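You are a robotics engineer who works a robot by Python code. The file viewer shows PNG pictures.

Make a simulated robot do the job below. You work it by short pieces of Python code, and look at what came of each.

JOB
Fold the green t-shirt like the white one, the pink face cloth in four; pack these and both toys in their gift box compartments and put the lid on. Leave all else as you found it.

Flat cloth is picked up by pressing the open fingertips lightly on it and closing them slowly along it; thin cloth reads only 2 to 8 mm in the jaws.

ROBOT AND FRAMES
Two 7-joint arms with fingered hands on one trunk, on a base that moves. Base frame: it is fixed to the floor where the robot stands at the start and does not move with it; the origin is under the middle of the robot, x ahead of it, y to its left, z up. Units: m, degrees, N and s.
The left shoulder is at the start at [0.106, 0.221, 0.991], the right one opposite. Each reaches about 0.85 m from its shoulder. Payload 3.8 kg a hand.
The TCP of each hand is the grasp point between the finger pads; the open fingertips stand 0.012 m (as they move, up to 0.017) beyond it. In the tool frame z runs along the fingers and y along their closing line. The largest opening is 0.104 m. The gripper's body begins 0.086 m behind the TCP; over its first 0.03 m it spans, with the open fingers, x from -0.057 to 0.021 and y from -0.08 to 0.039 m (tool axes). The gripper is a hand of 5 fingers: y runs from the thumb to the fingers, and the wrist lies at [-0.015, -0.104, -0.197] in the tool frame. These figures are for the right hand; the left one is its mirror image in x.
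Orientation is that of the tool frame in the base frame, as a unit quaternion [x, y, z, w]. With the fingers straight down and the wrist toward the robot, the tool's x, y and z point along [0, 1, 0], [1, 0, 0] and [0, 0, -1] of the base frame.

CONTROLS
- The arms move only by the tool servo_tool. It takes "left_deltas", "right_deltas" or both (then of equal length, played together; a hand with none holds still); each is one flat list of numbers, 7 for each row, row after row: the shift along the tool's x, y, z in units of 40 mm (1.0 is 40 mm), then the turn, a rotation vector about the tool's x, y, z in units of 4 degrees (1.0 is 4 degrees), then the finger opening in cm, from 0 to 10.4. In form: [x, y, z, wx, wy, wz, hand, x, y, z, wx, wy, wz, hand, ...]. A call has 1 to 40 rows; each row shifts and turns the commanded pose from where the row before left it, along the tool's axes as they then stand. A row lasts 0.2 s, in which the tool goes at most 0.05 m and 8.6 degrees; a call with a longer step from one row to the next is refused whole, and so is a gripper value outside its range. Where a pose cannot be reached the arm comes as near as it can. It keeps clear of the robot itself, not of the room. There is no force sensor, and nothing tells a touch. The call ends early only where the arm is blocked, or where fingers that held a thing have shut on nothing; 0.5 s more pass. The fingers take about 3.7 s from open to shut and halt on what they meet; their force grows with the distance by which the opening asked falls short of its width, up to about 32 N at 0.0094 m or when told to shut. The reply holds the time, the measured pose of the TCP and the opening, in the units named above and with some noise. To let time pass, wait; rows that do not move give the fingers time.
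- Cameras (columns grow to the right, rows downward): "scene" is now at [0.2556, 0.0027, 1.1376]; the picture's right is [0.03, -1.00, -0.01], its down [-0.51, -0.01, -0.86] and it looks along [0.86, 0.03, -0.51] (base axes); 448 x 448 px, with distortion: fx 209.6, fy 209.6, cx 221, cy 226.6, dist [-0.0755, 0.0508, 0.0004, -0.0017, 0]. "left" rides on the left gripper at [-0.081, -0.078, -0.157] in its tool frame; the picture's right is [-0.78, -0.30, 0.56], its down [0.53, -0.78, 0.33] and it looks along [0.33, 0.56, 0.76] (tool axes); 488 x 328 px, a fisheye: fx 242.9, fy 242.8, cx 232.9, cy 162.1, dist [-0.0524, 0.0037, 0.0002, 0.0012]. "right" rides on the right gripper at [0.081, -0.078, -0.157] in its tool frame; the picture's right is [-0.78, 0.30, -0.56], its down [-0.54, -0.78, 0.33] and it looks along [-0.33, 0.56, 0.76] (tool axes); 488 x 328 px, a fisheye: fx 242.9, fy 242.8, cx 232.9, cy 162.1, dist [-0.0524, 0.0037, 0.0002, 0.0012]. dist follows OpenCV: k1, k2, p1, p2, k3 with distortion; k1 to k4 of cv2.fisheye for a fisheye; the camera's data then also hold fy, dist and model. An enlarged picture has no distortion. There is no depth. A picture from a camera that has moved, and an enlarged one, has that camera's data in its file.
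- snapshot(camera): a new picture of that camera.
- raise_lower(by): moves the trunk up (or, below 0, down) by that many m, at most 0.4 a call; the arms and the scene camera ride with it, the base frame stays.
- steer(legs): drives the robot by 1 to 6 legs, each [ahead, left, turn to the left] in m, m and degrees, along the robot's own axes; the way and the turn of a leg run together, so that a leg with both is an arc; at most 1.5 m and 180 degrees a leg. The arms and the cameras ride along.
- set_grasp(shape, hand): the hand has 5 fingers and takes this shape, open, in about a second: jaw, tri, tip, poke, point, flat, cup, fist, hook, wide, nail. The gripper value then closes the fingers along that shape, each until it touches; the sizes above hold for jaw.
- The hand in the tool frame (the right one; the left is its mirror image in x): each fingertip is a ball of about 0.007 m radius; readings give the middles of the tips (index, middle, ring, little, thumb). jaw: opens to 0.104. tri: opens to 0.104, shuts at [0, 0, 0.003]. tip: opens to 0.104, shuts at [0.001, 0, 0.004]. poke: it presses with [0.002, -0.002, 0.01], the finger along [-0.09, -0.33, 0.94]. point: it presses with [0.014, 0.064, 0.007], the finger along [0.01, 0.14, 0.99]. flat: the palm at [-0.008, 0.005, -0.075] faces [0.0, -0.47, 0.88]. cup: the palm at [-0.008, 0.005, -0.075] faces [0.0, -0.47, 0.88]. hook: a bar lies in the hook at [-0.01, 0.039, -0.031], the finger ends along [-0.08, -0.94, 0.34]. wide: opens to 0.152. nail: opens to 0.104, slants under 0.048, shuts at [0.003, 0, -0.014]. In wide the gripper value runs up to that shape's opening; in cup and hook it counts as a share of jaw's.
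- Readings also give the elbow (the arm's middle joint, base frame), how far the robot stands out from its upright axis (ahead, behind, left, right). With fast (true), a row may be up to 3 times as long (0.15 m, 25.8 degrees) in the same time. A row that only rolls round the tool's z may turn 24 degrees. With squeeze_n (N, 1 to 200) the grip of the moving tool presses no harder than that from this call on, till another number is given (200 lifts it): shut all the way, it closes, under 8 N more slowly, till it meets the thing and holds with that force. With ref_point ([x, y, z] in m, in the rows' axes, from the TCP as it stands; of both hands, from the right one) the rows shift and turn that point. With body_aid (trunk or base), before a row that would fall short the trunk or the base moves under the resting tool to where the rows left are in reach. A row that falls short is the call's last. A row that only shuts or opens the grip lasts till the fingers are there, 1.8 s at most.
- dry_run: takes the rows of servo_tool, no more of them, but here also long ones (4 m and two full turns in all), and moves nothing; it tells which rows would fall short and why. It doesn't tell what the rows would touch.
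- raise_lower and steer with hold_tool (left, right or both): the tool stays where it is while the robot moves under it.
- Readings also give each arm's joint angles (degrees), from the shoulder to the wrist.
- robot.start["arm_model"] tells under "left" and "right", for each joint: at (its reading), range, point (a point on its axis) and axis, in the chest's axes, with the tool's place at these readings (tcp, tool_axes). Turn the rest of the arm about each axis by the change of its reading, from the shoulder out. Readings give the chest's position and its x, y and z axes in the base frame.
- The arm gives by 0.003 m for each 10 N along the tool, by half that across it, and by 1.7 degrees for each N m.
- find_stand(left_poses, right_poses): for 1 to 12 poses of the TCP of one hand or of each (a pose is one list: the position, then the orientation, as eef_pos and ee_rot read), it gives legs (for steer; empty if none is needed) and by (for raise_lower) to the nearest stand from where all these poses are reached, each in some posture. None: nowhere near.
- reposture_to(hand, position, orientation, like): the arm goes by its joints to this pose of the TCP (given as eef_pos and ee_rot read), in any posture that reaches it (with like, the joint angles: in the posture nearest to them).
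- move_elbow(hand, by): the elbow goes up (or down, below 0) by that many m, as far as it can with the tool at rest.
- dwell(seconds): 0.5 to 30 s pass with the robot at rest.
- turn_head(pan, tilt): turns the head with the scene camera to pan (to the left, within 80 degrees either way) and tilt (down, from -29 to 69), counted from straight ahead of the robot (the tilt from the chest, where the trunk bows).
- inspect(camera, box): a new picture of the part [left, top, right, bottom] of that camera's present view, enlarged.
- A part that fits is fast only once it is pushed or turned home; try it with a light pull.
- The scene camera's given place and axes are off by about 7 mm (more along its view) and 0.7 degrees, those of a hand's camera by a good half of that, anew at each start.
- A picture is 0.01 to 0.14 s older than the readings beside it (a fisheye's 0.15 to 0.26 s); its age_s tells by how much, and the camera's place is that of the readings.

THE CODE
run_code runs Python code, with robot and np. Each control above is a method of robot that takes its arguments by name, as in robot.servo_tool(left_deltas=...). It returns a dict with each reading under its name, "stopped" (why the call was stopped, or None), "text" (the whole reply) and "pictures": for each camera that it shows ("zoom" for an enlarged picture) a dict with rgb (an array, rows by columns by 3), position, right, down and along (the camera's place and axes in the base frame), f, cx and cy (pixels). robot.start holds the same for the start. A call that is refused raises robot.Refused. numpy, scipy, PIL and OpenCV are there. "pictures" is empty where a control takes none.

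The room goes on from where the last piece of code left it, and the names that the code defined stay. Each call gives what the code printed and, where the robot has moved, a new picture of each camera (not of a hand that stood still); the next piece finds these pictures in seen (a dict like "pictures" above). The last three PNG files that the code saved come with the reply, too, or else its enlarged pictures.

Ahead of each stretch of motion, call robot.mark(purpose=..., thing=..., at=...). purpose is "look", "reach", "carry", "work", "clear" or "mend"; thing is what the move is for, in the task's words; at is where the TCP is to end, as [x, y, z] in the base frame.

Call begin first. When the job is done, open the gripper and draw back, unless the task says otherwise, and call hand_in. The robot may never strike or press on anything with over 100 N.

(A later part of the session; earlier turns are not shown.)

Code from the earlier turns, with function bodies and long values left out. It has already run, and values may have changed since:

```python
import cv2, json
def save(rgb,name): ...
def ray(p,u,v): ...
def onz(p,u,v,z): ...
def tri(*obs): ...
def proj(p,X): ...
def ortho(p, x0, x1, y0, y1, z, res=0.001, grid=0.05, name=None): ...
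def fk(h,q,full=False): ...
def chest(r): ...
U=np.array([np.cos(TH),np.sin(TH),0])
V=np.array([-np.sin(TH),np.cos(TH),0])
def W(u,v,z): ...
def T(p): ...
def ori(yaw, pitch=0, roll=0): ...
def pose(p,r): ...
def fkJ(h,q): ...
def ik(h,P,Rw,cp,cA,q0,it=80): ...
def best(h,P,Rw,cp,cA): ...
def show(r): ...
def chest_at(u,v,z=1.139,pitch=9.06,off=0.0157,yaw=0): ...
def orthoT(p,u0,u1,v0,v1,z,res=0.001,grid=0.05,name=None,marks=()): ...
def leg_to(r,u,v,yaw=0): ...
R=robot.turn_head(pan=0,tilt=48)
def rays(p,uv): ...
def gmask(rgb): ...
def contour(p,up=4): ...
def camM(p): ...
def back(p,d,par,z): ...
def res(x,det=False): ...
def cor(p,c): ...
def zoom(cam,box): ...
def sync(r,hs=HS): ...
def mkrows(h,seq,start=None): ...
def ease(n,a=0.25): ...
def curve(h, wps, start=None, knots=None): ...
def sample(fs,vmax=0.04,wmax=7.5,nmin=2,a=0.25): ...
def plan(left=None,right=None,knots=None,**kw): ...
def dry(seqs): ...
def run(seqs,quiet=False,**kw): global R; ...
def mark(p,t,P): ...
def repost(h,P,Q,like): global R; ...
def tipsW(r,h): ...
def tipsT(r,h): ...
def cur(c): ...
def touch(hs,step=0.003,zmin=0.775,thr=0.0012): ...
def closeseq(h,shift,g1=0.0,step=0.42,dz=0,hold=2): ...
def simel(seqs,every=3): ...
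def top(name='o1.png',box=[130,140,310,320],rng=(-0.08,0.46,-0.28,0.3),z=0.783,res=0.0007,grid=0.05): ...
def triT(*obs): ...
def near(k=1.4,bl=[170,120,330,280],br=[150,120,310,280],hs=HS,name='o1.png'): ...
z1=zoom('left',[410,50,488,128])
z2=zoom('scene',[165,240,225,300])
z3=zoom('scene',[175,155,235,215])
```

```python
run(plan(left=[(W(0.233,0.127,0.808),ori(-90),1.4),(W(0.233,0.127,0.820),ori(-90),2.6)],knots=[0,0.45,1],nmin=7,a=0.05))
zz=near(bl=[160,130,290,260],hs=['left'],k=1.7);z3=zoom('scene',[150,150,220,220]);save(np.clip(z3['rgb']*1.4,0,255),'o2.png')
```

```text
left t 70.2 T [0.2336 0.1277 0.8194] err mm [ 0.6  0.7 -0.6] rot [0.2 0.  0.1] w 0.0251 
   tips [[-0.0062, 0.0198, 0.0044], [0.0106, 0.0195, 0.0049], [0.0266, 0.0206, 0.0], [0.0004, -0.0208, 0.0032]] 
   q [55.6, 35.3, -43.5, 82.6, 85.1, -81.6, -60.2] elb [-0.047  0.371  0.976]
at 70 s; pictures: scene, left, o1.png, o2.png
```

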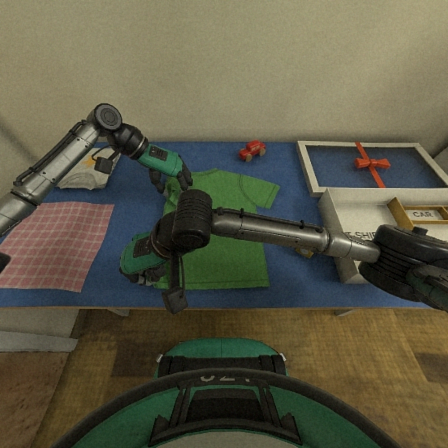

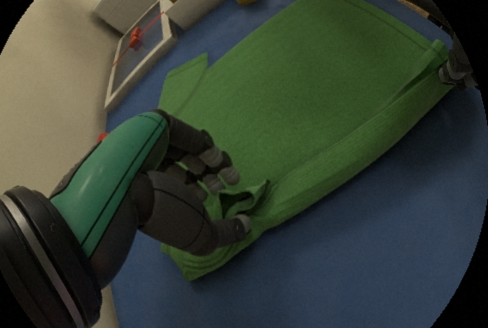

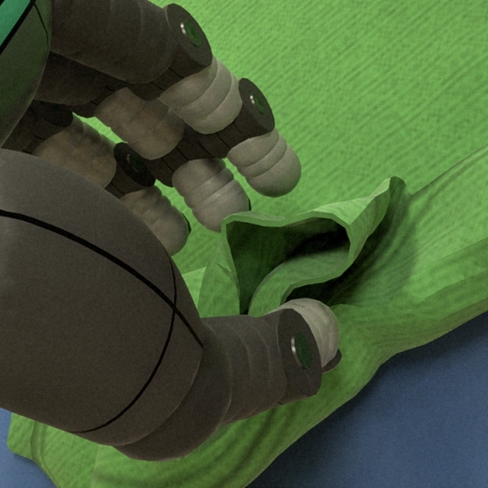

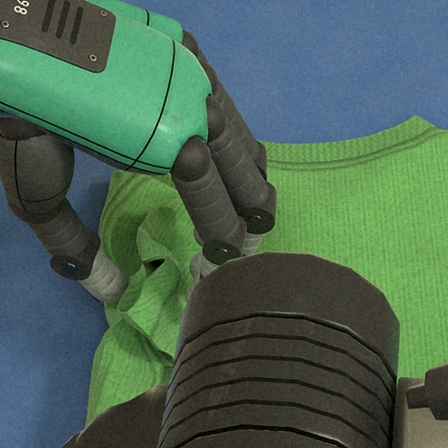

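```python
zl=zz['left']
def epi(pa,uv,pb,zs=(0.79,0.80,0.81,0.82,0.83,0.84),im=None,col=(255,0,255)):
    im=np.clip(pb['rgb']*1.4,0,255).astype(np.uint8) if im is None else im
    for z in zs:
        X=onz(pa,*uv,z);q=proj(pb,X)[0]
        cv2.circle(im,(int(q[0]),int(q[1])),2,col,-1);cv2.putText(im,'%d'%round(z*100),(int(q[0])+3,int(q[1])),0,0.3,col,1)
    return im
im=epi(zl,(222,217),z3);im=epi(zl,(399,180),z3,im=im,col=(255,255,0));im=epi(zl,(362,232),z3,im=im,col=(0,255,255))
save(cv2.resize(im,None,fx=2,fy=2,interpolation=cv2.INTER_CUBIC),'o1.png')
for uv in[(222,217),(399,180),(362,232),(290,225)]: print(uv,[T(onz(zl,*uv,z)).round(3) for z in (0.80,0.81,0.82)])
print(tipsT(R,'left'))
```

```text
(222, 217) [array([0.253, 0.102, 0.8  ]), array([0.247, 0.108, 0.81 ]), array([0.241, 0.114, 0.82 ])]
(399, 180) [array([0.204, 0.12 , 0.8  ]), array([0.201, 0.125, 0.81 ]), array([0.198, 0.13 , 0.82 ])]
(362, 232) [array([0.217, 0.127, 0.8  ]), array([0.214, 0.131, 0.81 ]), array([0.21 , 0.136, 0.82 ])]
(290, 225) [array([0.235, 0.115, 0.8  ]), array([0.23, 0.12, 0.81]), array([0.225, 0.126, 0.82 ])]
[[0.2274 0.108  0.8149]
 [0.2442 0.1082 0.8144]
 [0.2602 0.1071 0.8193]
 [0.2755 0.1048 0.8311]
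 [0.2341 0.1485 0.8163]]
at 70 s; pictures: o1.png
```

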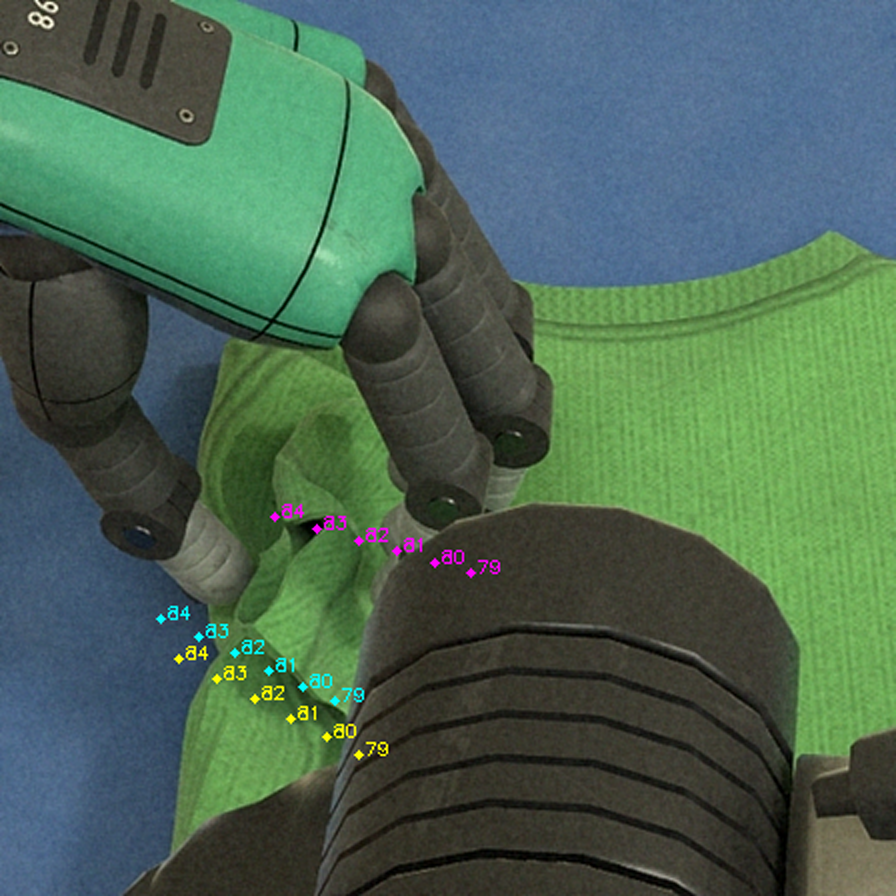

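```python
run({'left':closeseq('left',V*0.002,dz=-0.001,step=0.45,hold=1)})
run(plan(left=[(W(0.245,0.136,0.885),ori(-90),0)],right=[(W(-0.005,0.130,0.828),ori(90),0)],vmax=0.01))
zz=near(bl=[120,80,380,328],br=[110,110,330,328]);top('o2.png');
```

```text
left t 72.7 T [0.2331 0.13   0.818 ] err mm [ 0.1  1.  -1. ] rot [0.2 0.  0.1] w 0.0038 
   tips [[-0.0092, 0.0111, 0.0047], [0.0115, 0.0062, 0.0021], [0.0267, 0.0042, 0.0], [-0.0012, 0.0018, -0.002]] 
   q [55.3, 35.6, -43.4, 82.6, 85.2, -81.6, -60.5] elb [-0.048  0.372  0.976]
left t 75.1 T [0.2451 0.1369 0.8843] err mm [ 0.1  0.9 -0.7] rot [0.2 0.  0. ] w 0.0013 
   tips [[-0.0092, 0.0111, 0.0047], [0.0109, 0.0066, 0.0037], [0.0277, 0.0029, 0.0007], [0.0002, 0.0031, -0.0022]] 
   q [62.5, 35.8, -42.4, 82.3, 88.3, -87.4, -57.0] elb [-0.031  0.373  1.003]
right t 75.1 T [-0.0047  0.13    0.8271] err mm [ 0.3 -0.  -0.9] rot [-0.2  0.1 -0.1] w 0.0014 
   tips [[0.0078, 0.0092, 0.0043], [-0.0096, 0.0075, 0.0029], [-0.0278, 0.0015, 0.0], [0.0023, -0.0002, 0.0002]] 
   q [58.3, 19.6, -75.5, 117.8, 56.3, -68.4, -1.9] elb [-0.022 -0.295  0.953]
at 75 s; pictures: scene, right, left, o1.png, o2.png
```

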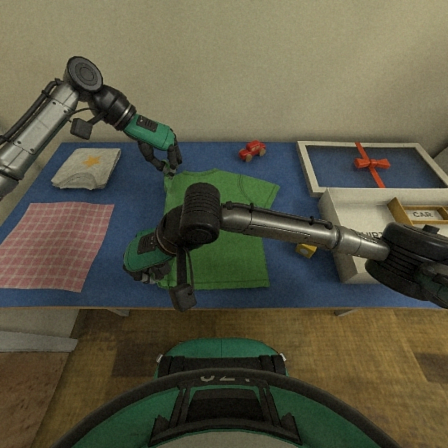

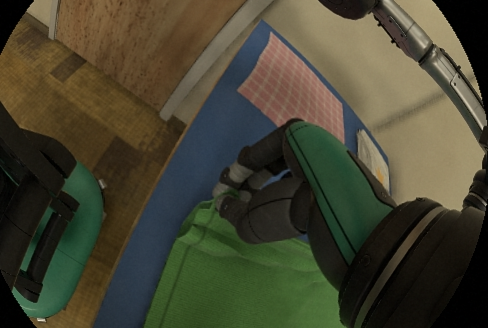

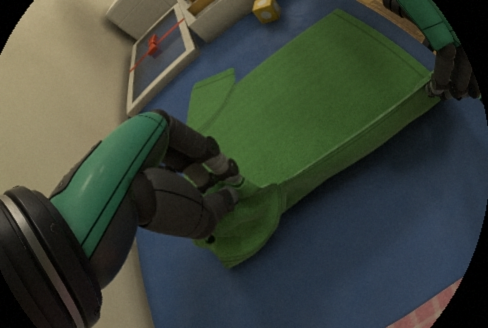

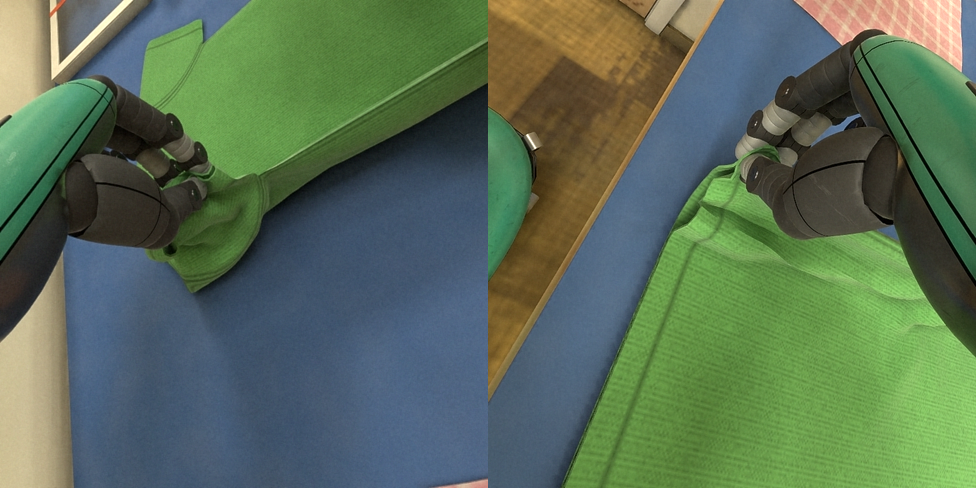

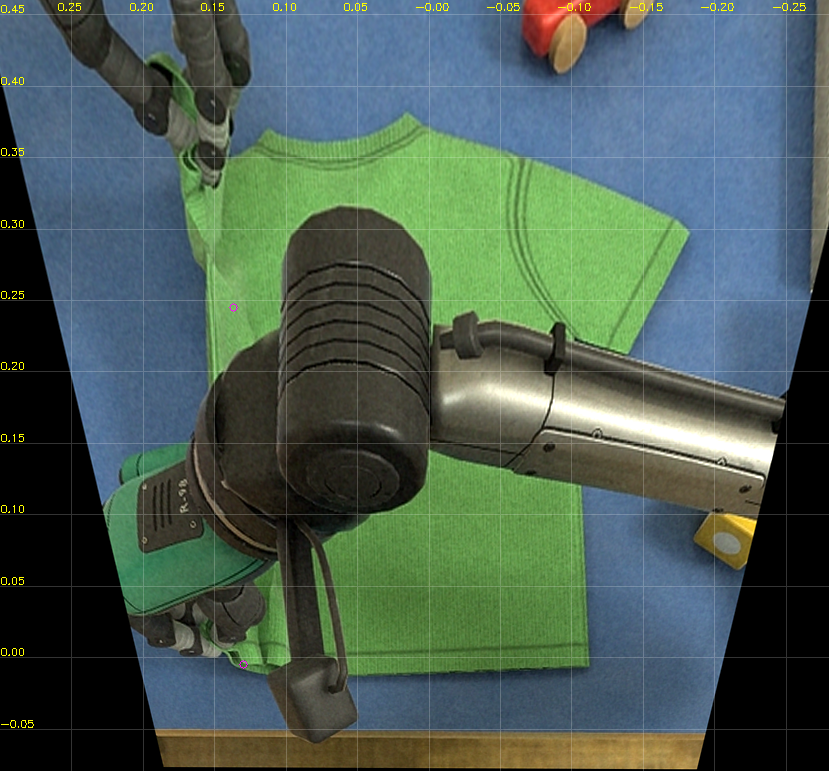

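```python
mark("work","green t-shirt",W(0.256,0.035,0.808))
sq=plan(left=[(W(0.250,0.092,0.874),ori(-90,-14),0),(W(0.255,0.052,0.832),ori(-90,-28),0)],right=[(W(-0.006,0.112,0.824),ori(90,16),0),(W(-0.006,0.095,0.812),ori(90,30),0)],knots=[0,0.5,1],vmax=0.012)
simel(sq);run(sq)
top('o1.png');zl=zoom('left',[165,0,488,323]);orthoT(zl,-0.08,0.42,-0.15,0.25,0.79,name='o2.png',res=0.0007,grid=0.025);zz=near(br=[110,110,330,328],hs=['right'],name='o3.png')
```

```text
left elbow min z 1.003 end [0.024 0.268 1.022] margin 23 err 0.2 q [ 74.  15. -63.  69.  66. -92. -44.]
right elbow min z 0.94 end [-0.108 -0.402  0.943] margin 19 err 0.1 q [ 42.  43. -72. 123.  78. -30. -36.]
left t 78.7 T [0.2546 0.0529 0.8307] err mm [-0.4  0.9 -1.3] rot [-0.2  0.2 -0.1] w 0.0008 
   tips [[-0.0088, 0.0109, 0.005], [0.0113, 0.0062, 0.0038], [0.027, 0.0023, 0.0004], [0.0003, 0.0031, -0.0023]] 
   q [73.2, 15.1, -62.2, 69.4, 65.5, -92.0, -43.7] elb [0.023 0.269 1.02 ]
right t 78.7 T [-0.0052  0.0943  0.8117] err mm [ 0.8 -0.7 -0.3] rot [ 0.2 -0.3  0.1] w 0.0014 
   tips [[0.0078, 0.0092, 0.0043], [-0.0096, 0.0075, 0.0029], [-0.0278, 0.0015, 0.0], [0.0023, -0.0002, 0.0002]] 
   q [41.8, 42.8, -71.3, 123.3, 76.9, -30.1, -36.2] elb [-0.109 -0.402  0.942]
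at 80 s; pictures: scene, right, left, o1.png, o2.png, o3.png
```

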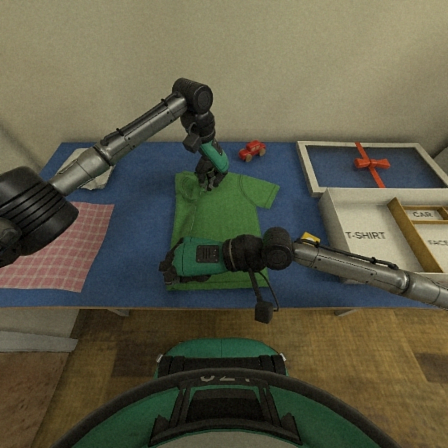

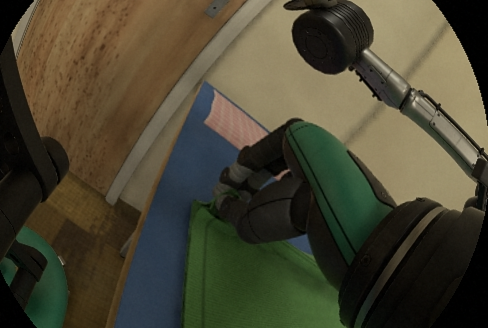

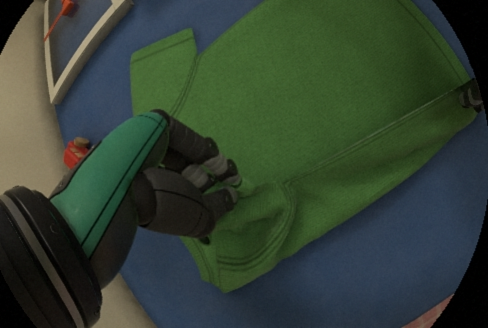

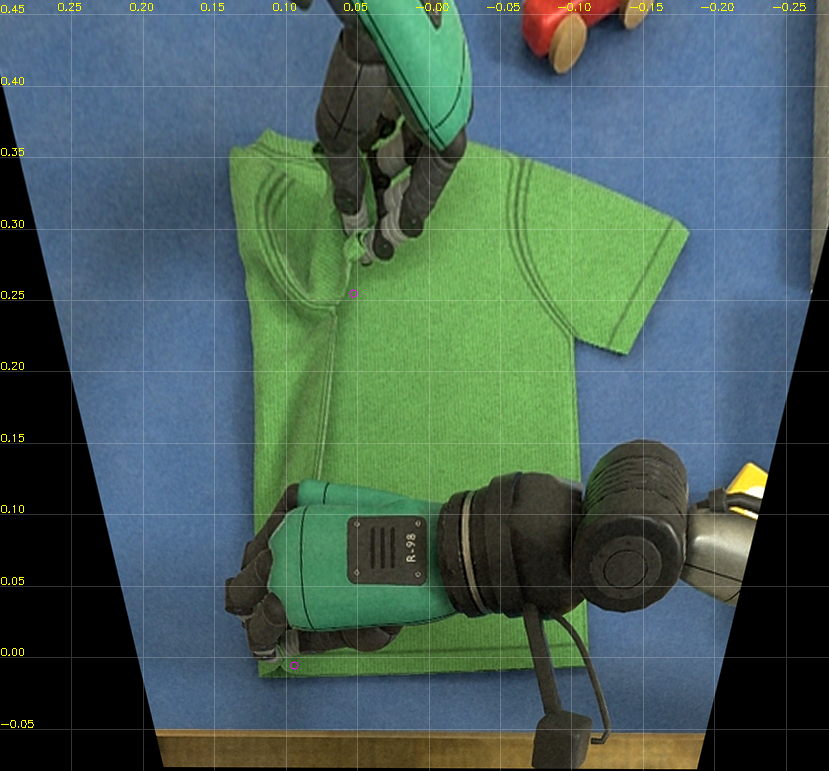

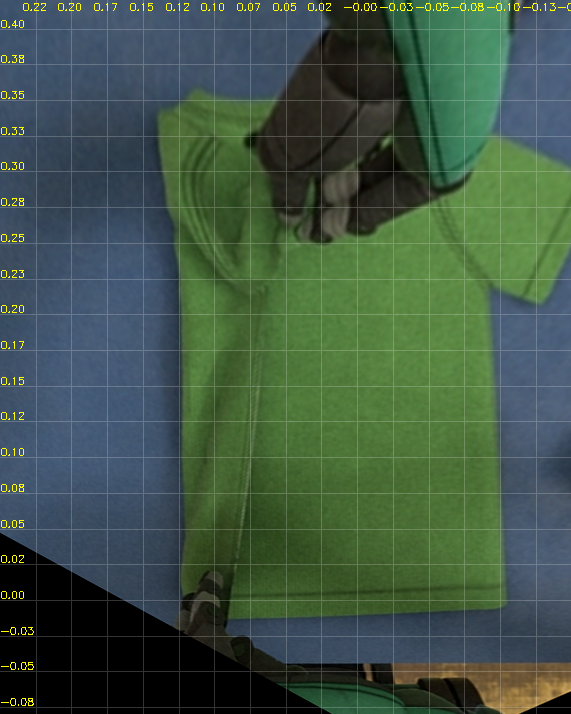

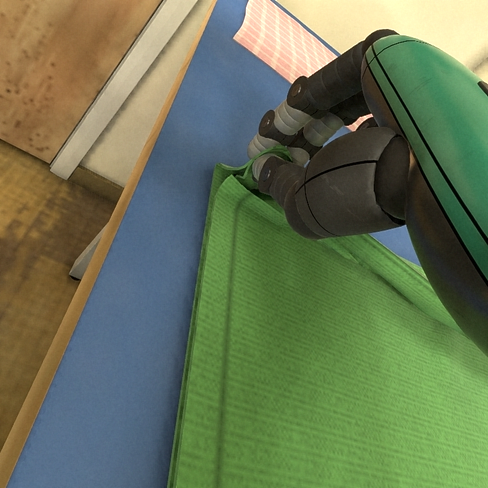

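```python
run(plan(left=[(W(0.256,0.043,0.806),ori(-90,-32),0)],right=[(W(-0.006,0.086,0.798),ori(90,36),0)],vmax=0.008),quiet=True)
mark("clear","green t-shirt",W(0.256,0.0,0.85))
sq=plan(left=[(W(0.256,0.040,0.810),ori(-90,-32),1.8),(W(0.256,0.015,0.814),ori(-90,-32),2.4),(W(0.262,-0.02,0.86),ori(-90,-20),2.6)],
         right=[(W(-0.006,0.083,0.802),ori(90,36),1.8),(W(-0.006,0.055,0.805),ori(90,36),2.4),(W(-0.006,0.01,0.855),ori(90,22),2.6)],knots=[0,0.28,0.6,1],nmin=14,a=0.15)
simel(sq);run(sq)
top('o1.png');zz=near(bl=[165,60,430,325],br=[110,110,330,328],name='o2.png')
```

```text
left elbow min z 1.018 end [0.032 0.225 1.032] margin 24 err 0.2 q [ 76.   6. -59.  62.  68. -89. -43.]
right elbow min z 0.936 end [-0.126 -0.461  1.006] margin 9 err 0.1 q [ 48.  59. -67. 135.  86. -38. -34.]
left t 87.9 T [ 0.2628 -0.019   0.8593] err mm [ 0.8  1.  -0.7] rot [-0.   0.  -0.1] w 0.0259 
   tips [[-0.0063, 0.0199, 0.0039], [0.0104, 0.0203, 0.0044], [0.0273, 0.0204, 0.0002], [0.0, -0.021, 0.0025]] 
   q [76.0, 6.7, -59.7, 61.9, 68.2, -88.7, -43.4] elb [0.032 0.227 1.034]
right t 87.9 T [-0.0052  0.0099  0.8548] err mm [ 0.8 -0.1 -0.2] rot [-0.3 -0.3 -0.1] w 0.0245 
   tips [[0.0057, 0.0198, 0.0042], [-0.0108, 0.0196, 0.0042], [-0.0275, 0.0196, 0.0002], [-0.0003, -0.0212, 0.0029]] 
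   q [47.5, 59.4, -66.5, 135.2, 85.8, -37.1, -34.2] elb [-0.127 -0.461  1.007]
at 88 s; pictures: scene, right, left, o1.png, o2.png
```

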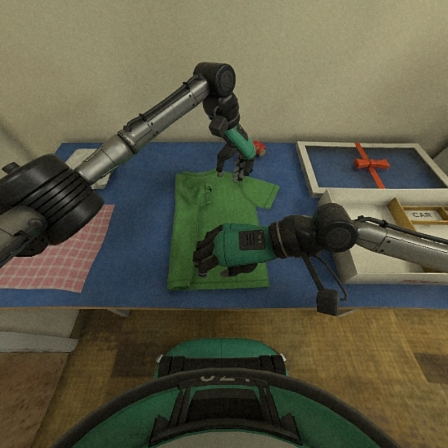

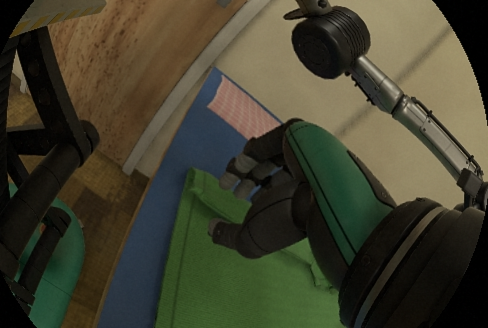

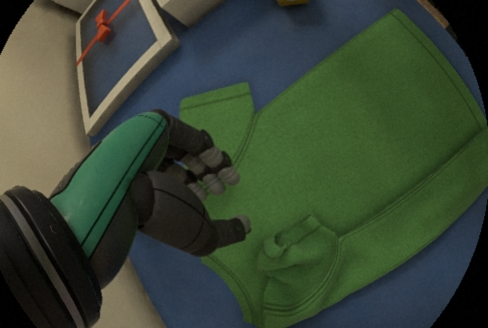

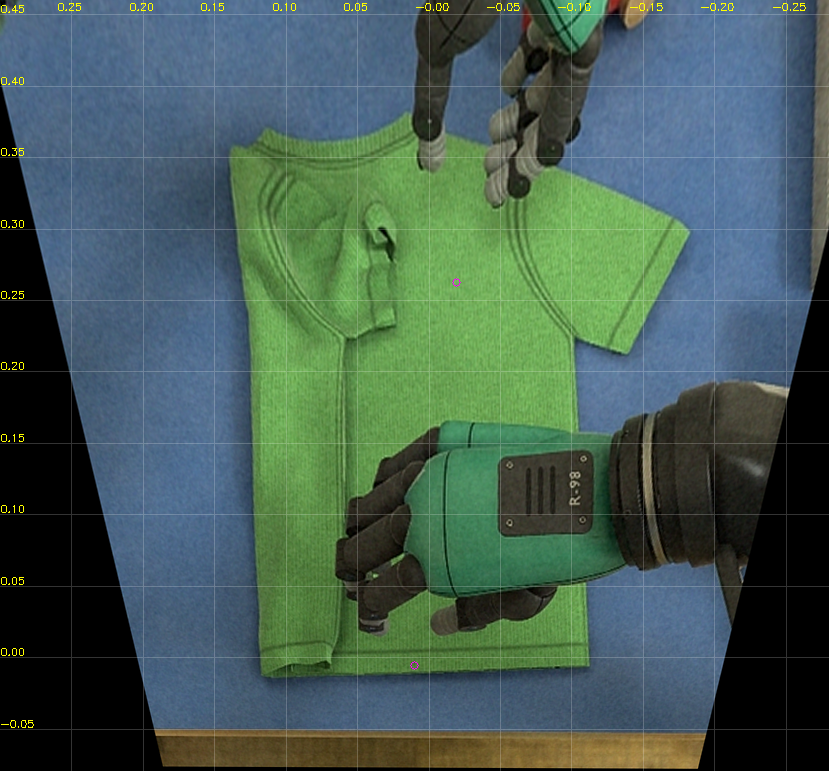

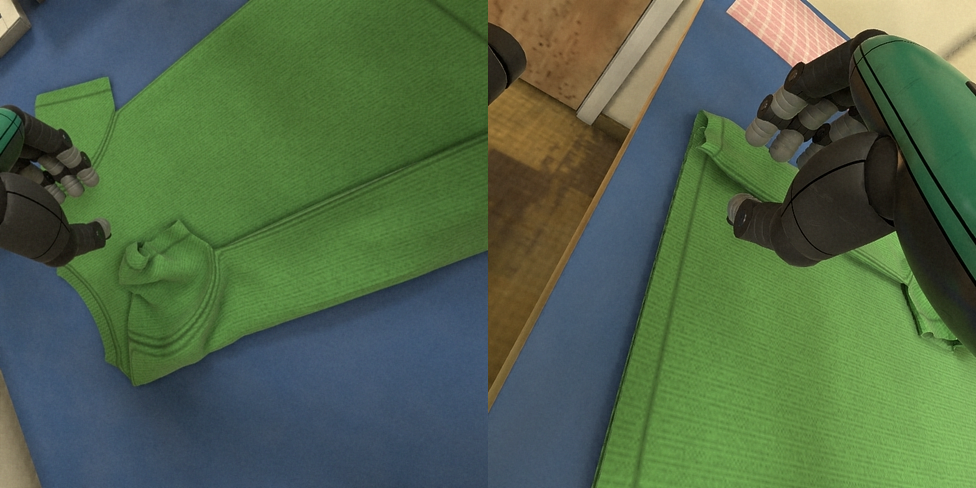

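```python
def drive(u,v,yaw=0,**kw):
    global R
    b0=R['robot x, y, heading'];R=robot.steer(legs=[leg_to(R,u,v,yaw)],**kw)
    print('drive',R['stopped'],T(list(R['robot x, y, heading'][:2])+[0]),round(R['robot x, y, heading'][2]-7.6,1),'chest',T(R['chest position']));sync(R)
mark("reach","green t-shirt",W(0.287,-0.166,0.815))
drive(-0.283,0.045)
sq=plan(left=[(W(0.20,0.05,0.88),ori(-90,-8),2.2),(W(0.03,-0.03,0.87),ori(-88,0),2.2),(W(0.010,-0.098,0.812),ori(-87,0),2.2)],
        right=[(W(0.07,-0.13,0.885),ori(85,12),2.2),(W(0.26,-0.165,0.87),ori(82,6),2.2),(W(0.288,-0.166,0.812),ori(82,5),2.2)],knots=[0,0.33,0.72,1],vmax=0.035)
simel(sq);dry(sq)
for i in range(0,len(sq['left']),2): print(T(sq['left'][i][0]).round(2),T(sq['right'][i][0]).round(2))
```

```text
drive None [-0.2752  0.0465  0.    ] -0.2 chest [-0.2652  0.0472  1.14  ]
left elbow min z 0.913 end [-0.04   0.316  0.913] margin 18 err 0.2 q [ 47.  15. -70. 116.  46. -74.  -4.]
right elbow min z 1.01 end [-0.034 -0.365  1.021] margin 7 err 0.1 q [ 64.  45. -57.  70. 105. -72. -71.]
dry 25 every row is in reach
left fingertips at the last pose, as now bent (base frame): [[0.615, -0.261, 0.808], [0.632, -0.258, 0.808], [0.647, -0.256, 0.812], [0.663, -0.254, 0.824], [0.613, -0.22, 0.809]]
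right fingertips at the last pose, as now bent (base frame): [[0.895, -0.251, 0.81], [0.912, -0.251, 0.81], [0.929, -0.251, 0.814], [0.944, -0.25, 0.826], [0.901, -0.292, 0.808]]
[0.28 0.03 0.86] [0.01 0.05 0.86]
[0.27 0.04 0.86] [0.01 0.03 0.86]
[0.26 0.04 0.87] [ 0.02 -0.03  0.87]
[0.23 0.05 0.88] [ 0.04 -0.09  0.88]
[0.2  0.05 0.88] [ 0.07 -0.13  0.88]
[0.16 0.04 0.88] [ 0.11 -0.14  0.88]
[0.11 0.02 0.88] [ 0.17 -0.15  0.88]
[ 0.05 -0.01  0.87] [ 0.23 -0.16  0.88]
[ 0.03 -0.03  0.87] [ 0.26 -0.17  0.87]
[ 0.02 -0.06  0.85] [ 0.28 -0.17  0.85]
[ 0.01 -0.08  0.83] [ 0.29 -0.17  0.83]
[ 0.01 -0.09  0.82] [ 0.29 -0.17  0.82]
[ 0.01 -0.1   0.81] [ 0.29 -0.17  0.81]
at 89 s; pictures: scene, right, left
```

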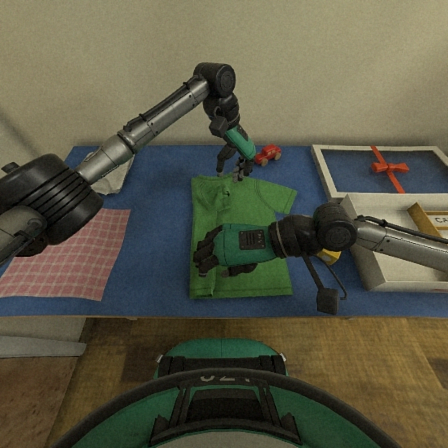

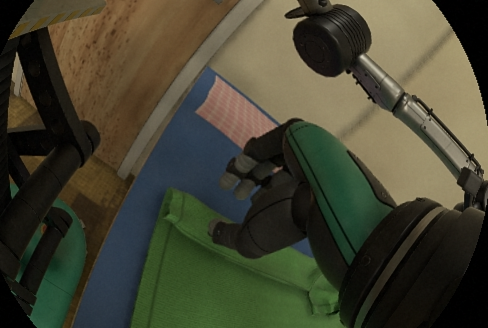

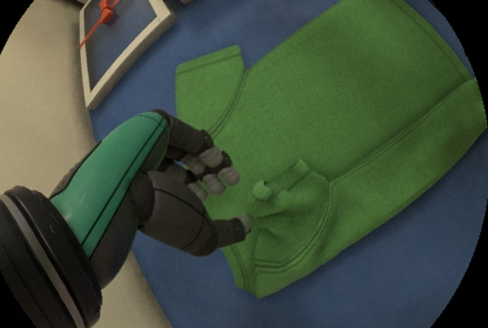

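```python
run(sq)
zz=near(bl=[170,120,330,280],br=[150,130,310,290])
a=orthoT(zz['left'],-0.05,0.09,-0.16,-0.03,0.782,res=0.0003,grid=0.01,marks=tipsT(R,'left'))
b=orthoT(zz['right'],0.2,0.34,-0.23,-0.10,0.782,res=0.0003,grid=0.01,marks=tipsT(R,'right'))
save(np.hstack([a,b]),'o2.png');print(tipsT(R,'left'),tipsT(R,'right'))
```

```text
left t 94.8 T [ 0.01   -0.0981  0.8115] err mm [ 0.  -0.1 -0.5] rot [ 0.  -0.1  0.2] w 0.023 
   tips [[-0.0055, 0.0173, 0.0046], [0.0104, 0.0173, 0.0034], [0.0264, 0.0187, -0.0003], [-0.0004, -0.0191, 0.0034]] 
   q [46.3, 14.4, -69.3, 116.0, 46.2, -74.4, -4.6] elb [-0.042  0.315  0.91 ]
right t 94.8 T [ 0.2883 -0.1654  0.812 ] err mm [0.3 0.6 0. ] rot [-0.   0.  -0.1] w 0.0218 
   tips [[0.0065, 0.0184, 0.0031], [-0.0112, 0.0178, 0.0045], [-0.0279, 0.0182, -0.0001], [-0.0006, -0.0192, 0.0026]] 
   q [64.9, 45.7, -57.6, 70.3, 105.5, -71.3, -71.1] elb [-0.034 -0.365  1.023]
[[ 0.0054 -0.1156  0.8069]
 [ 0.0213 -0.1148  0.8081]
 [ 0.0373 -0.1155  0.8117]
 [ 0.054  -0.1169  0.823 ]
 [ 0.0087 -0.079   0.8081]] [[ 0.2844 -0.1461  0.8105]
 [ 0.3019 -0.149   0.8091]
 [ 0.3184 -0.1513  0.8137]
 [ 0.3334 -0.1519  0.8252]
 [ 0.2862 -0.1842  0.8077]]
at 95 s; pictures: scene, right, left, o1.png, o2.png
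```

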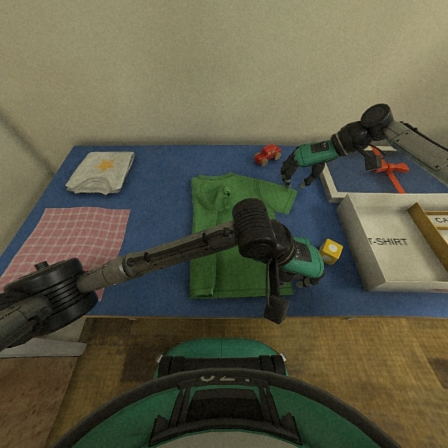

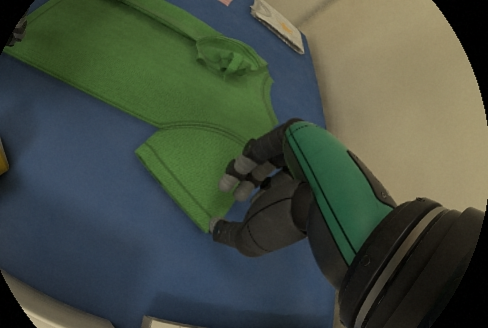

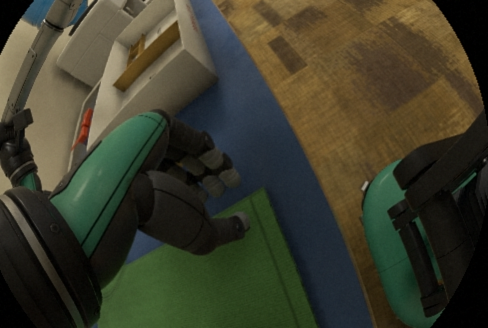

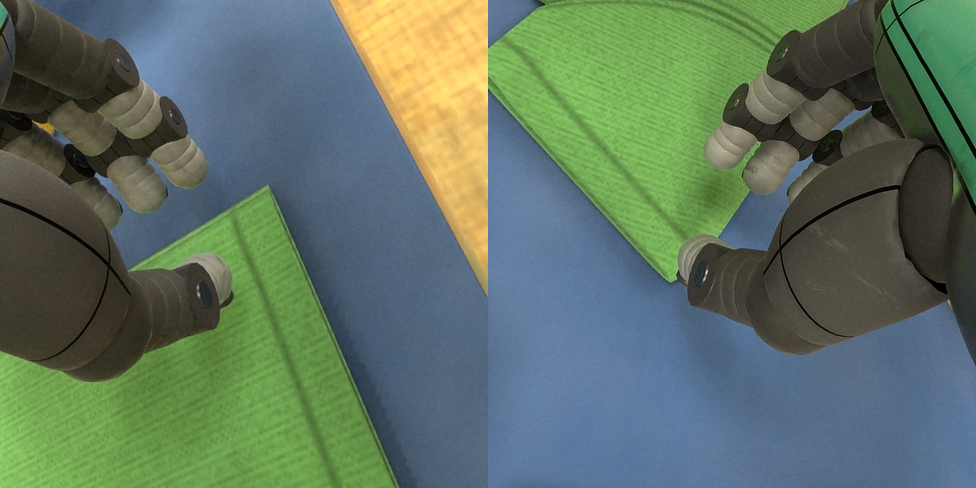

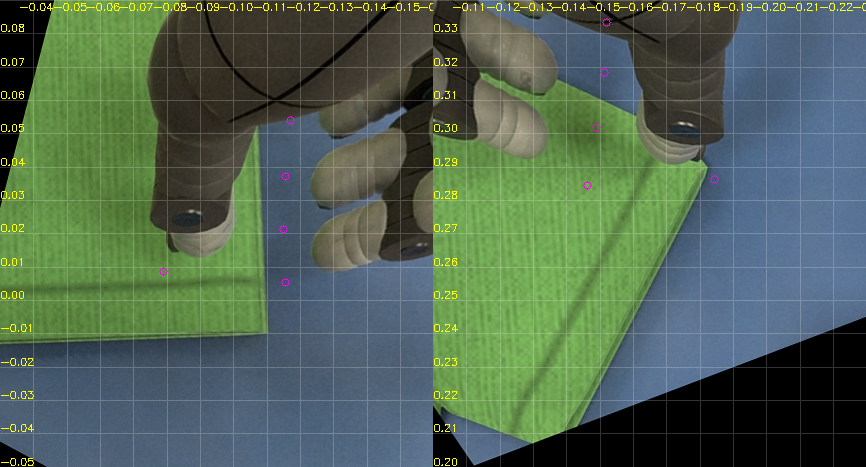

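```python
run(plan(left=[(W(0.006,-0.098,0.7875),ori(-87,0),2.2)],right=[(W(0.285,-0.167,0.7875),ori(82,5),2.2)],vmax=0.007))
mark("work","green t-shirt",W(0.285,-0.157,0.7875))
run({'left':closeseq('left',V*0.010,step=0.37),'right':closeseq('right',V*0.010+U*0.001,step=0.37)})
zz=near(bl=[180,150,280,250],br=[175,150,275,250])
```

```text
left t 96.3 T [ 0.0056 -0.098   0.7898] err mm [-0.4  0.   2.3] rot [-0.   0.1  0.2] w 0.0234 
   tips [[-0.0055, 0.0173, 0.0046], [0.0104, 0.0173, 0.0034], [0.0264, 0.0187, -0.0003], [0.0005, -0.019, 0.0033]] 
   q [44.5, 15.2, -70.9, 114.7, 44.3, -71.7, -5.6] elb [-0.049  0.319  0.904]
right t 96.3 T [ 0.2853 -0.1662  0.7892] err mm [0.3 0.8 1.7] rot [-0.   0.  -0.1] w 0.0218 
   tips [[0.0065, 0.0184, 0.0031], [-0.0112, 0.0178, 0.0045], [-0.0279, 0.0182, -0.0001], [-0.0006, -0.0192, 0.0026]] 
   q [62.7, 44.9, -57.6, 68.8, 105.1, -69.9, -73.4] elb [-0.035 -0.362  1.014]
left t 98.4 T [ 0.0062 -0.0876  0.7891] err mm [0.2 0.4 1.6] rot [-0.2 -0.   0.2] w 0.0053 
   tips [[-0.0066, 0.0048, 0.0026], [0.012, 0.0114, 0.0038], [0.0265, 0.0044, -0.0002], [0.0011, 0.006, -0.0042]] 
   q [44.0, 17.3, -70.4, 116.3, 44.9, -71.2, -6.2] elb [-0.053  0.33   0.905]
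right t 98.4 T [ 0.2854 -0.1559  0.7884] err mm [-0.6  1.1  0.9] rot [-0.   0.  -0.1] w 0.0019 
   tips [[0.0076, 0.0063, 0.0043], [-0.0123, 0.0087, 0.0048], [-0.0268, 0.0034, 0.0003], [0.0001, 0.0042, -0.0028]] 
   q [62.7, 44.2, -57.8, 69.5, 104.5, -69.2, -72.2] elb [-0.034 -0.359  1.012]
at 99 s; pictures: scene, right, left, o1.png
```

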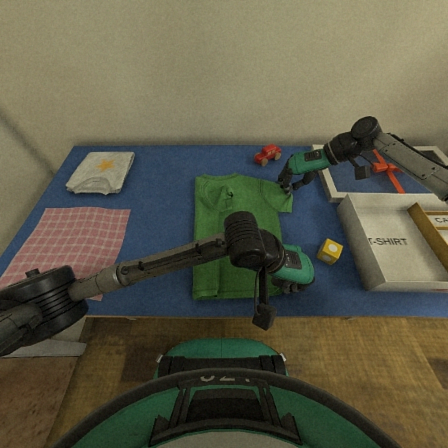

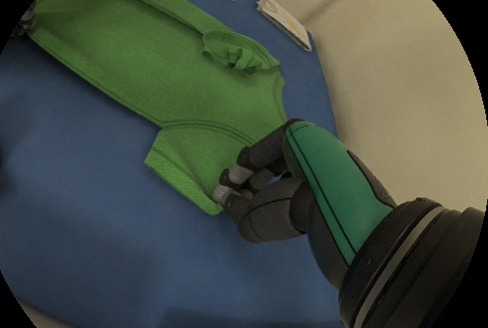

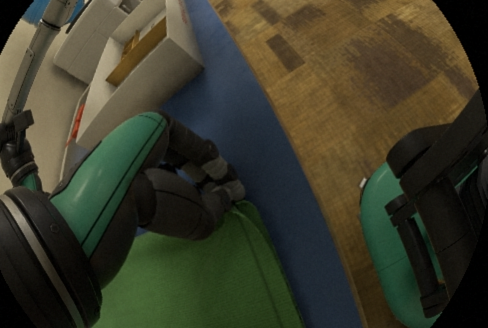

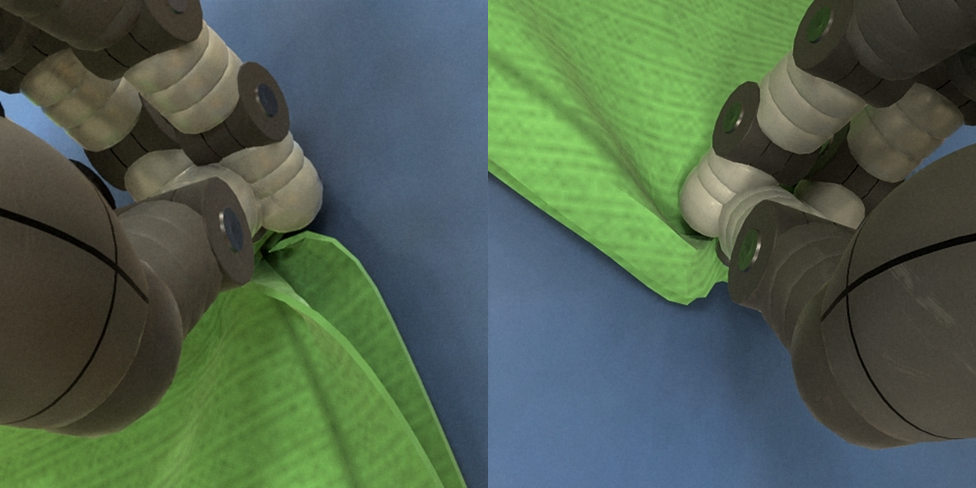

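```python
run(plan(left=[(W(0.006,-0.082,0.810),ori(-87,4),0)],right=[(W(0.286,-0.146,0.830),ori(84,4),0)],vmax=0.008))
zz=near(bl=[150,120,310,280],br=[130,110,290,270]);top('o2.png',box=[150,140,330,320]);
```

```text
left t 100.8 T [ 0.0063 -0.0819  0.8102] err mm [0.3 0.1 0.2] rot [-0.1 -0.   0.3] w 0.0 
   tips [[-0.0058, 0.0021, 0.0029], [0.0147, 0.01, 0.0051], [0.0283, 0.0019, 0.0004], [0.0031, 0.0088, -0.0036]] 
   q [43.3, 20.3, -67.9, 120.5, 47.0, -69.5, -6.7] elb [-0.056  0.344  0.906]
right t 100.8 T [ 0.2858 -0.1459  0.8304] err mm [-0.2  0.1  0.4] rot [-0.1 -0.2  0.3] w 0.0 
   tips [[0.0068, 0.0004, 0.0017], [-0.0113, 0.0026, 0.0022], [-0.0286, 0.0022, 0.0004], [-0.0023, 0.0135, -0.0057]] 
   q [66.2, 44.7, -57.1, 73.2, 103.2, -73.0, -67.5] elb [-0.028 -0.361  1.025]
at 101 s; pictures: scene, right, left, o1.png, o2.png
```

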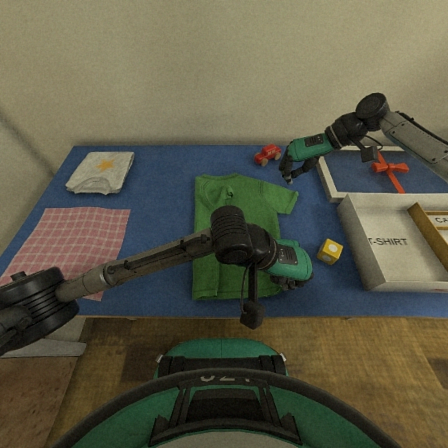

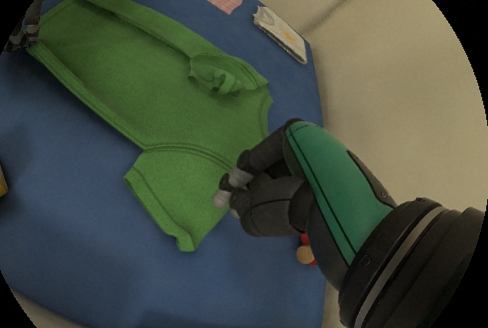

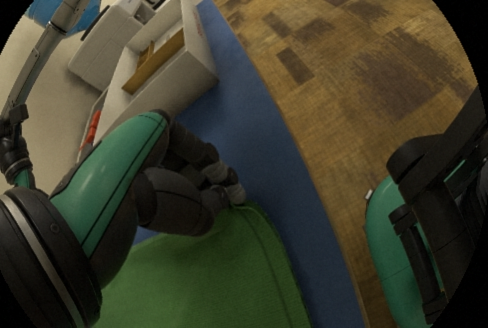

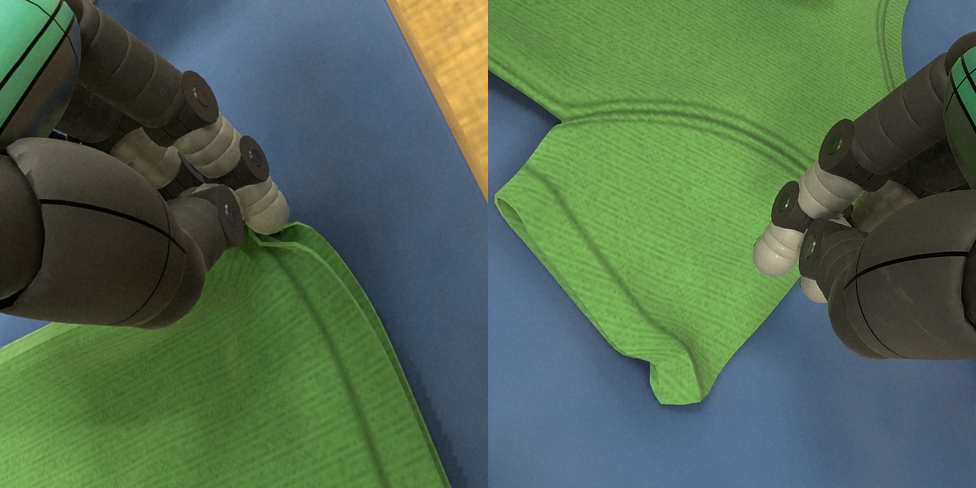

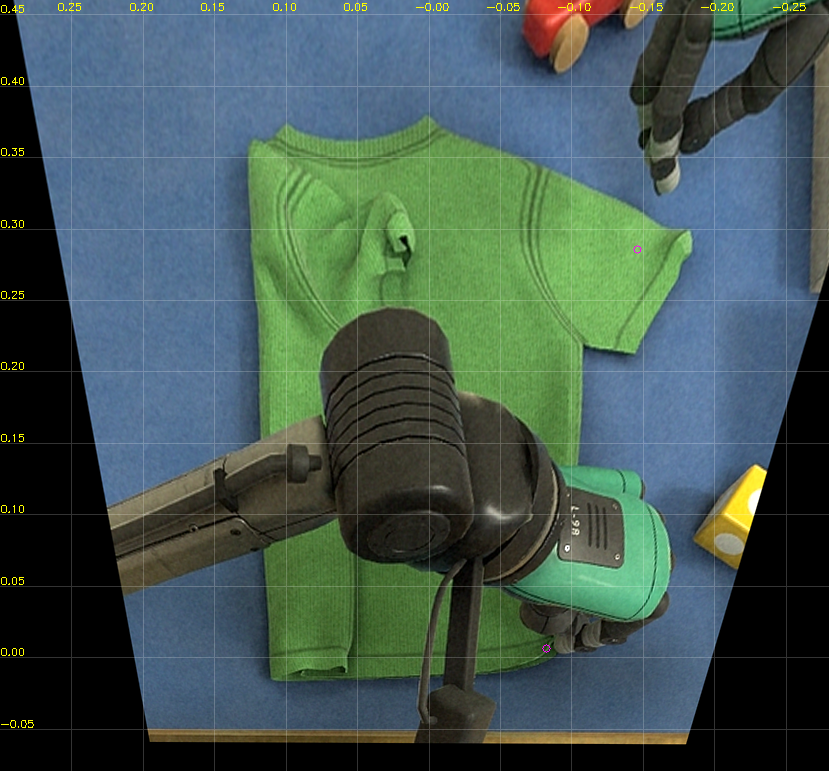

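```python
b=orthoT(zz['right'],0.2,0.34,-0.22,-0.09,0.783,res=0.0003,grid=0.01,marks=tipsT(R,'right'),name='o1.png')
z3=zoom('scene',[260,170,310,220]);save(np.clip(z3['rgb']*1.4,0,255),'o2.png')
```

```text
at 101 s; pictures: o1.png, o2.png
```

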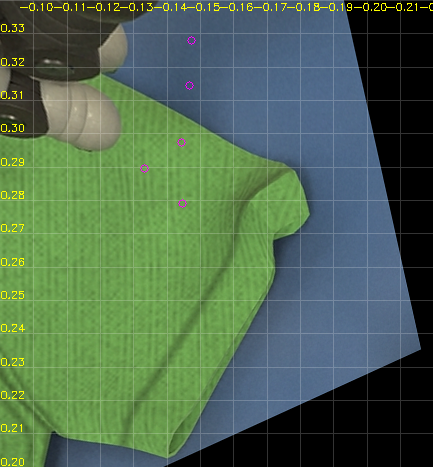

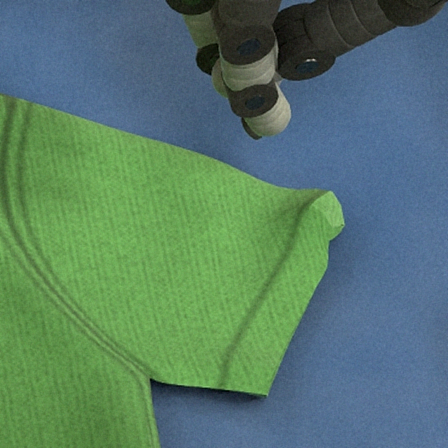

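```python
print(triT((zz['right'],173,404),(z3,344,224)),triT((zz['right'],212,402),(z3,330,191)),triT((zz['right'],162,361),(z3,328,243)),triT((zz['right'],8,196),(z3,267,396)))
zq=zoom('right',[165,220,215,270]);save(np.clip(zq['rgb']*1.5,0,255),'o1.png');zq2=zoom('scene',[283,183,305,205]);save(np.clip(zq2['rgb']*1.5,0,255),'o2.png')
```

```text
(array([ 0.2765, -0.1824,  0.7876]), [0.0025, 0.0025]) (array([ 0.288 , -0.1789,  0.791 ]), [0.0026, 0.0026]) (array([ 0.2663, -0.173 ,  0.7914]), [0.0013, 0.0013]) (array([ 0.2044, -0.1422,  0.7905]), [0.0018, 0.0018])
at 101 s; pictures: o1.png, o2.png
```

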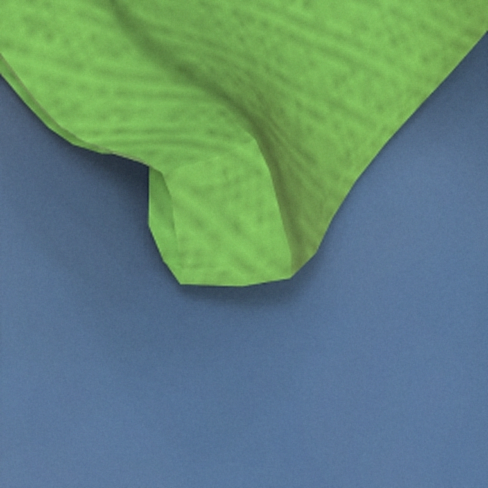

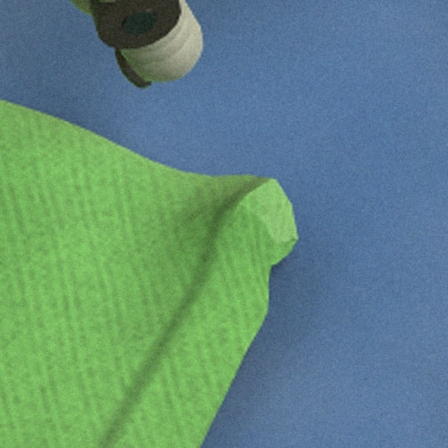

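```python
mark("mend","green t-shirt",W(0.281,-0.164,0.7875))
run(plan(right=[(W(0.282,-0.162,0.818),ori(82,5),3.4),(W(0.281,-0.164,0.7875),ori(82,5),3.4)],knots=[0,0.55,1],vmax=0.007,nmin=10))
run({'right':closeseq('right',V*0.016+U*0.002,step=0.38)})
run(plan(right=[(W(0.285,-0.137,0.828),ori(84,4),0)],vmax=0.008))
zz=near(br=[130,110,290,270],hs=['right']);top('o2.png',box=[150,140,330,320]);
```

```text
right t 104.1 T [ 0.2809 -0.1633  0.7896] err mm [-0.1  0.7  2.1] rot [ 0.1  0.  -0.3] w 0.0334 
   tips [[0.0068, 0.0243, 0.0036], [-0.0111, 0.0244, 0.004], [-0.0283, 0.0249, -0.0003], [-0.0013, -0.0242, 0.003]] 
   q [62.3, 45.6, -57.7, 70.5, 105.1, -69.4, -72.6] elb [-0.039 -0.364  1.014]
right t 106.8 T [ 0.2835 -0.1469  0.788 ] err mm [0.5 1.1 0.5] rot [-0.   0.1 -0.3] w 0.0027 
   tips [[0.0077, 0.0101, 0.0051], [-0.0117, 0.0074, 0.0024], [-0.0278, 0.0032, 0.0], [0.0007, 0.0075, -0.004]] 
   q [62.5, 43.9, -58.0, 70.6, 104.0, -68.6, -71.1] elb [-0.034 -0.358  1.011]
right t 108.7 T [ 0.2854 -0.1368  0.828 ] err mm [0.4 0.2 0. ] rot [-0.   0.1 -0.2] w 0.0005 
   tips [[0.0085, 0.0123, 0.0052], [-0.0105, 0.0039, 0.002], [-0.0281, 0.0008, 0.0], [0.0013, 0.0091, -0.0035]] 
   q [66.2, 43.8, -57.5, 73.4, 102.7, -72.6, -67.1] elb [-0.025 -0.357  1.024]
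at 109 s; pictures: scene, right, o1.png, o2.png
```

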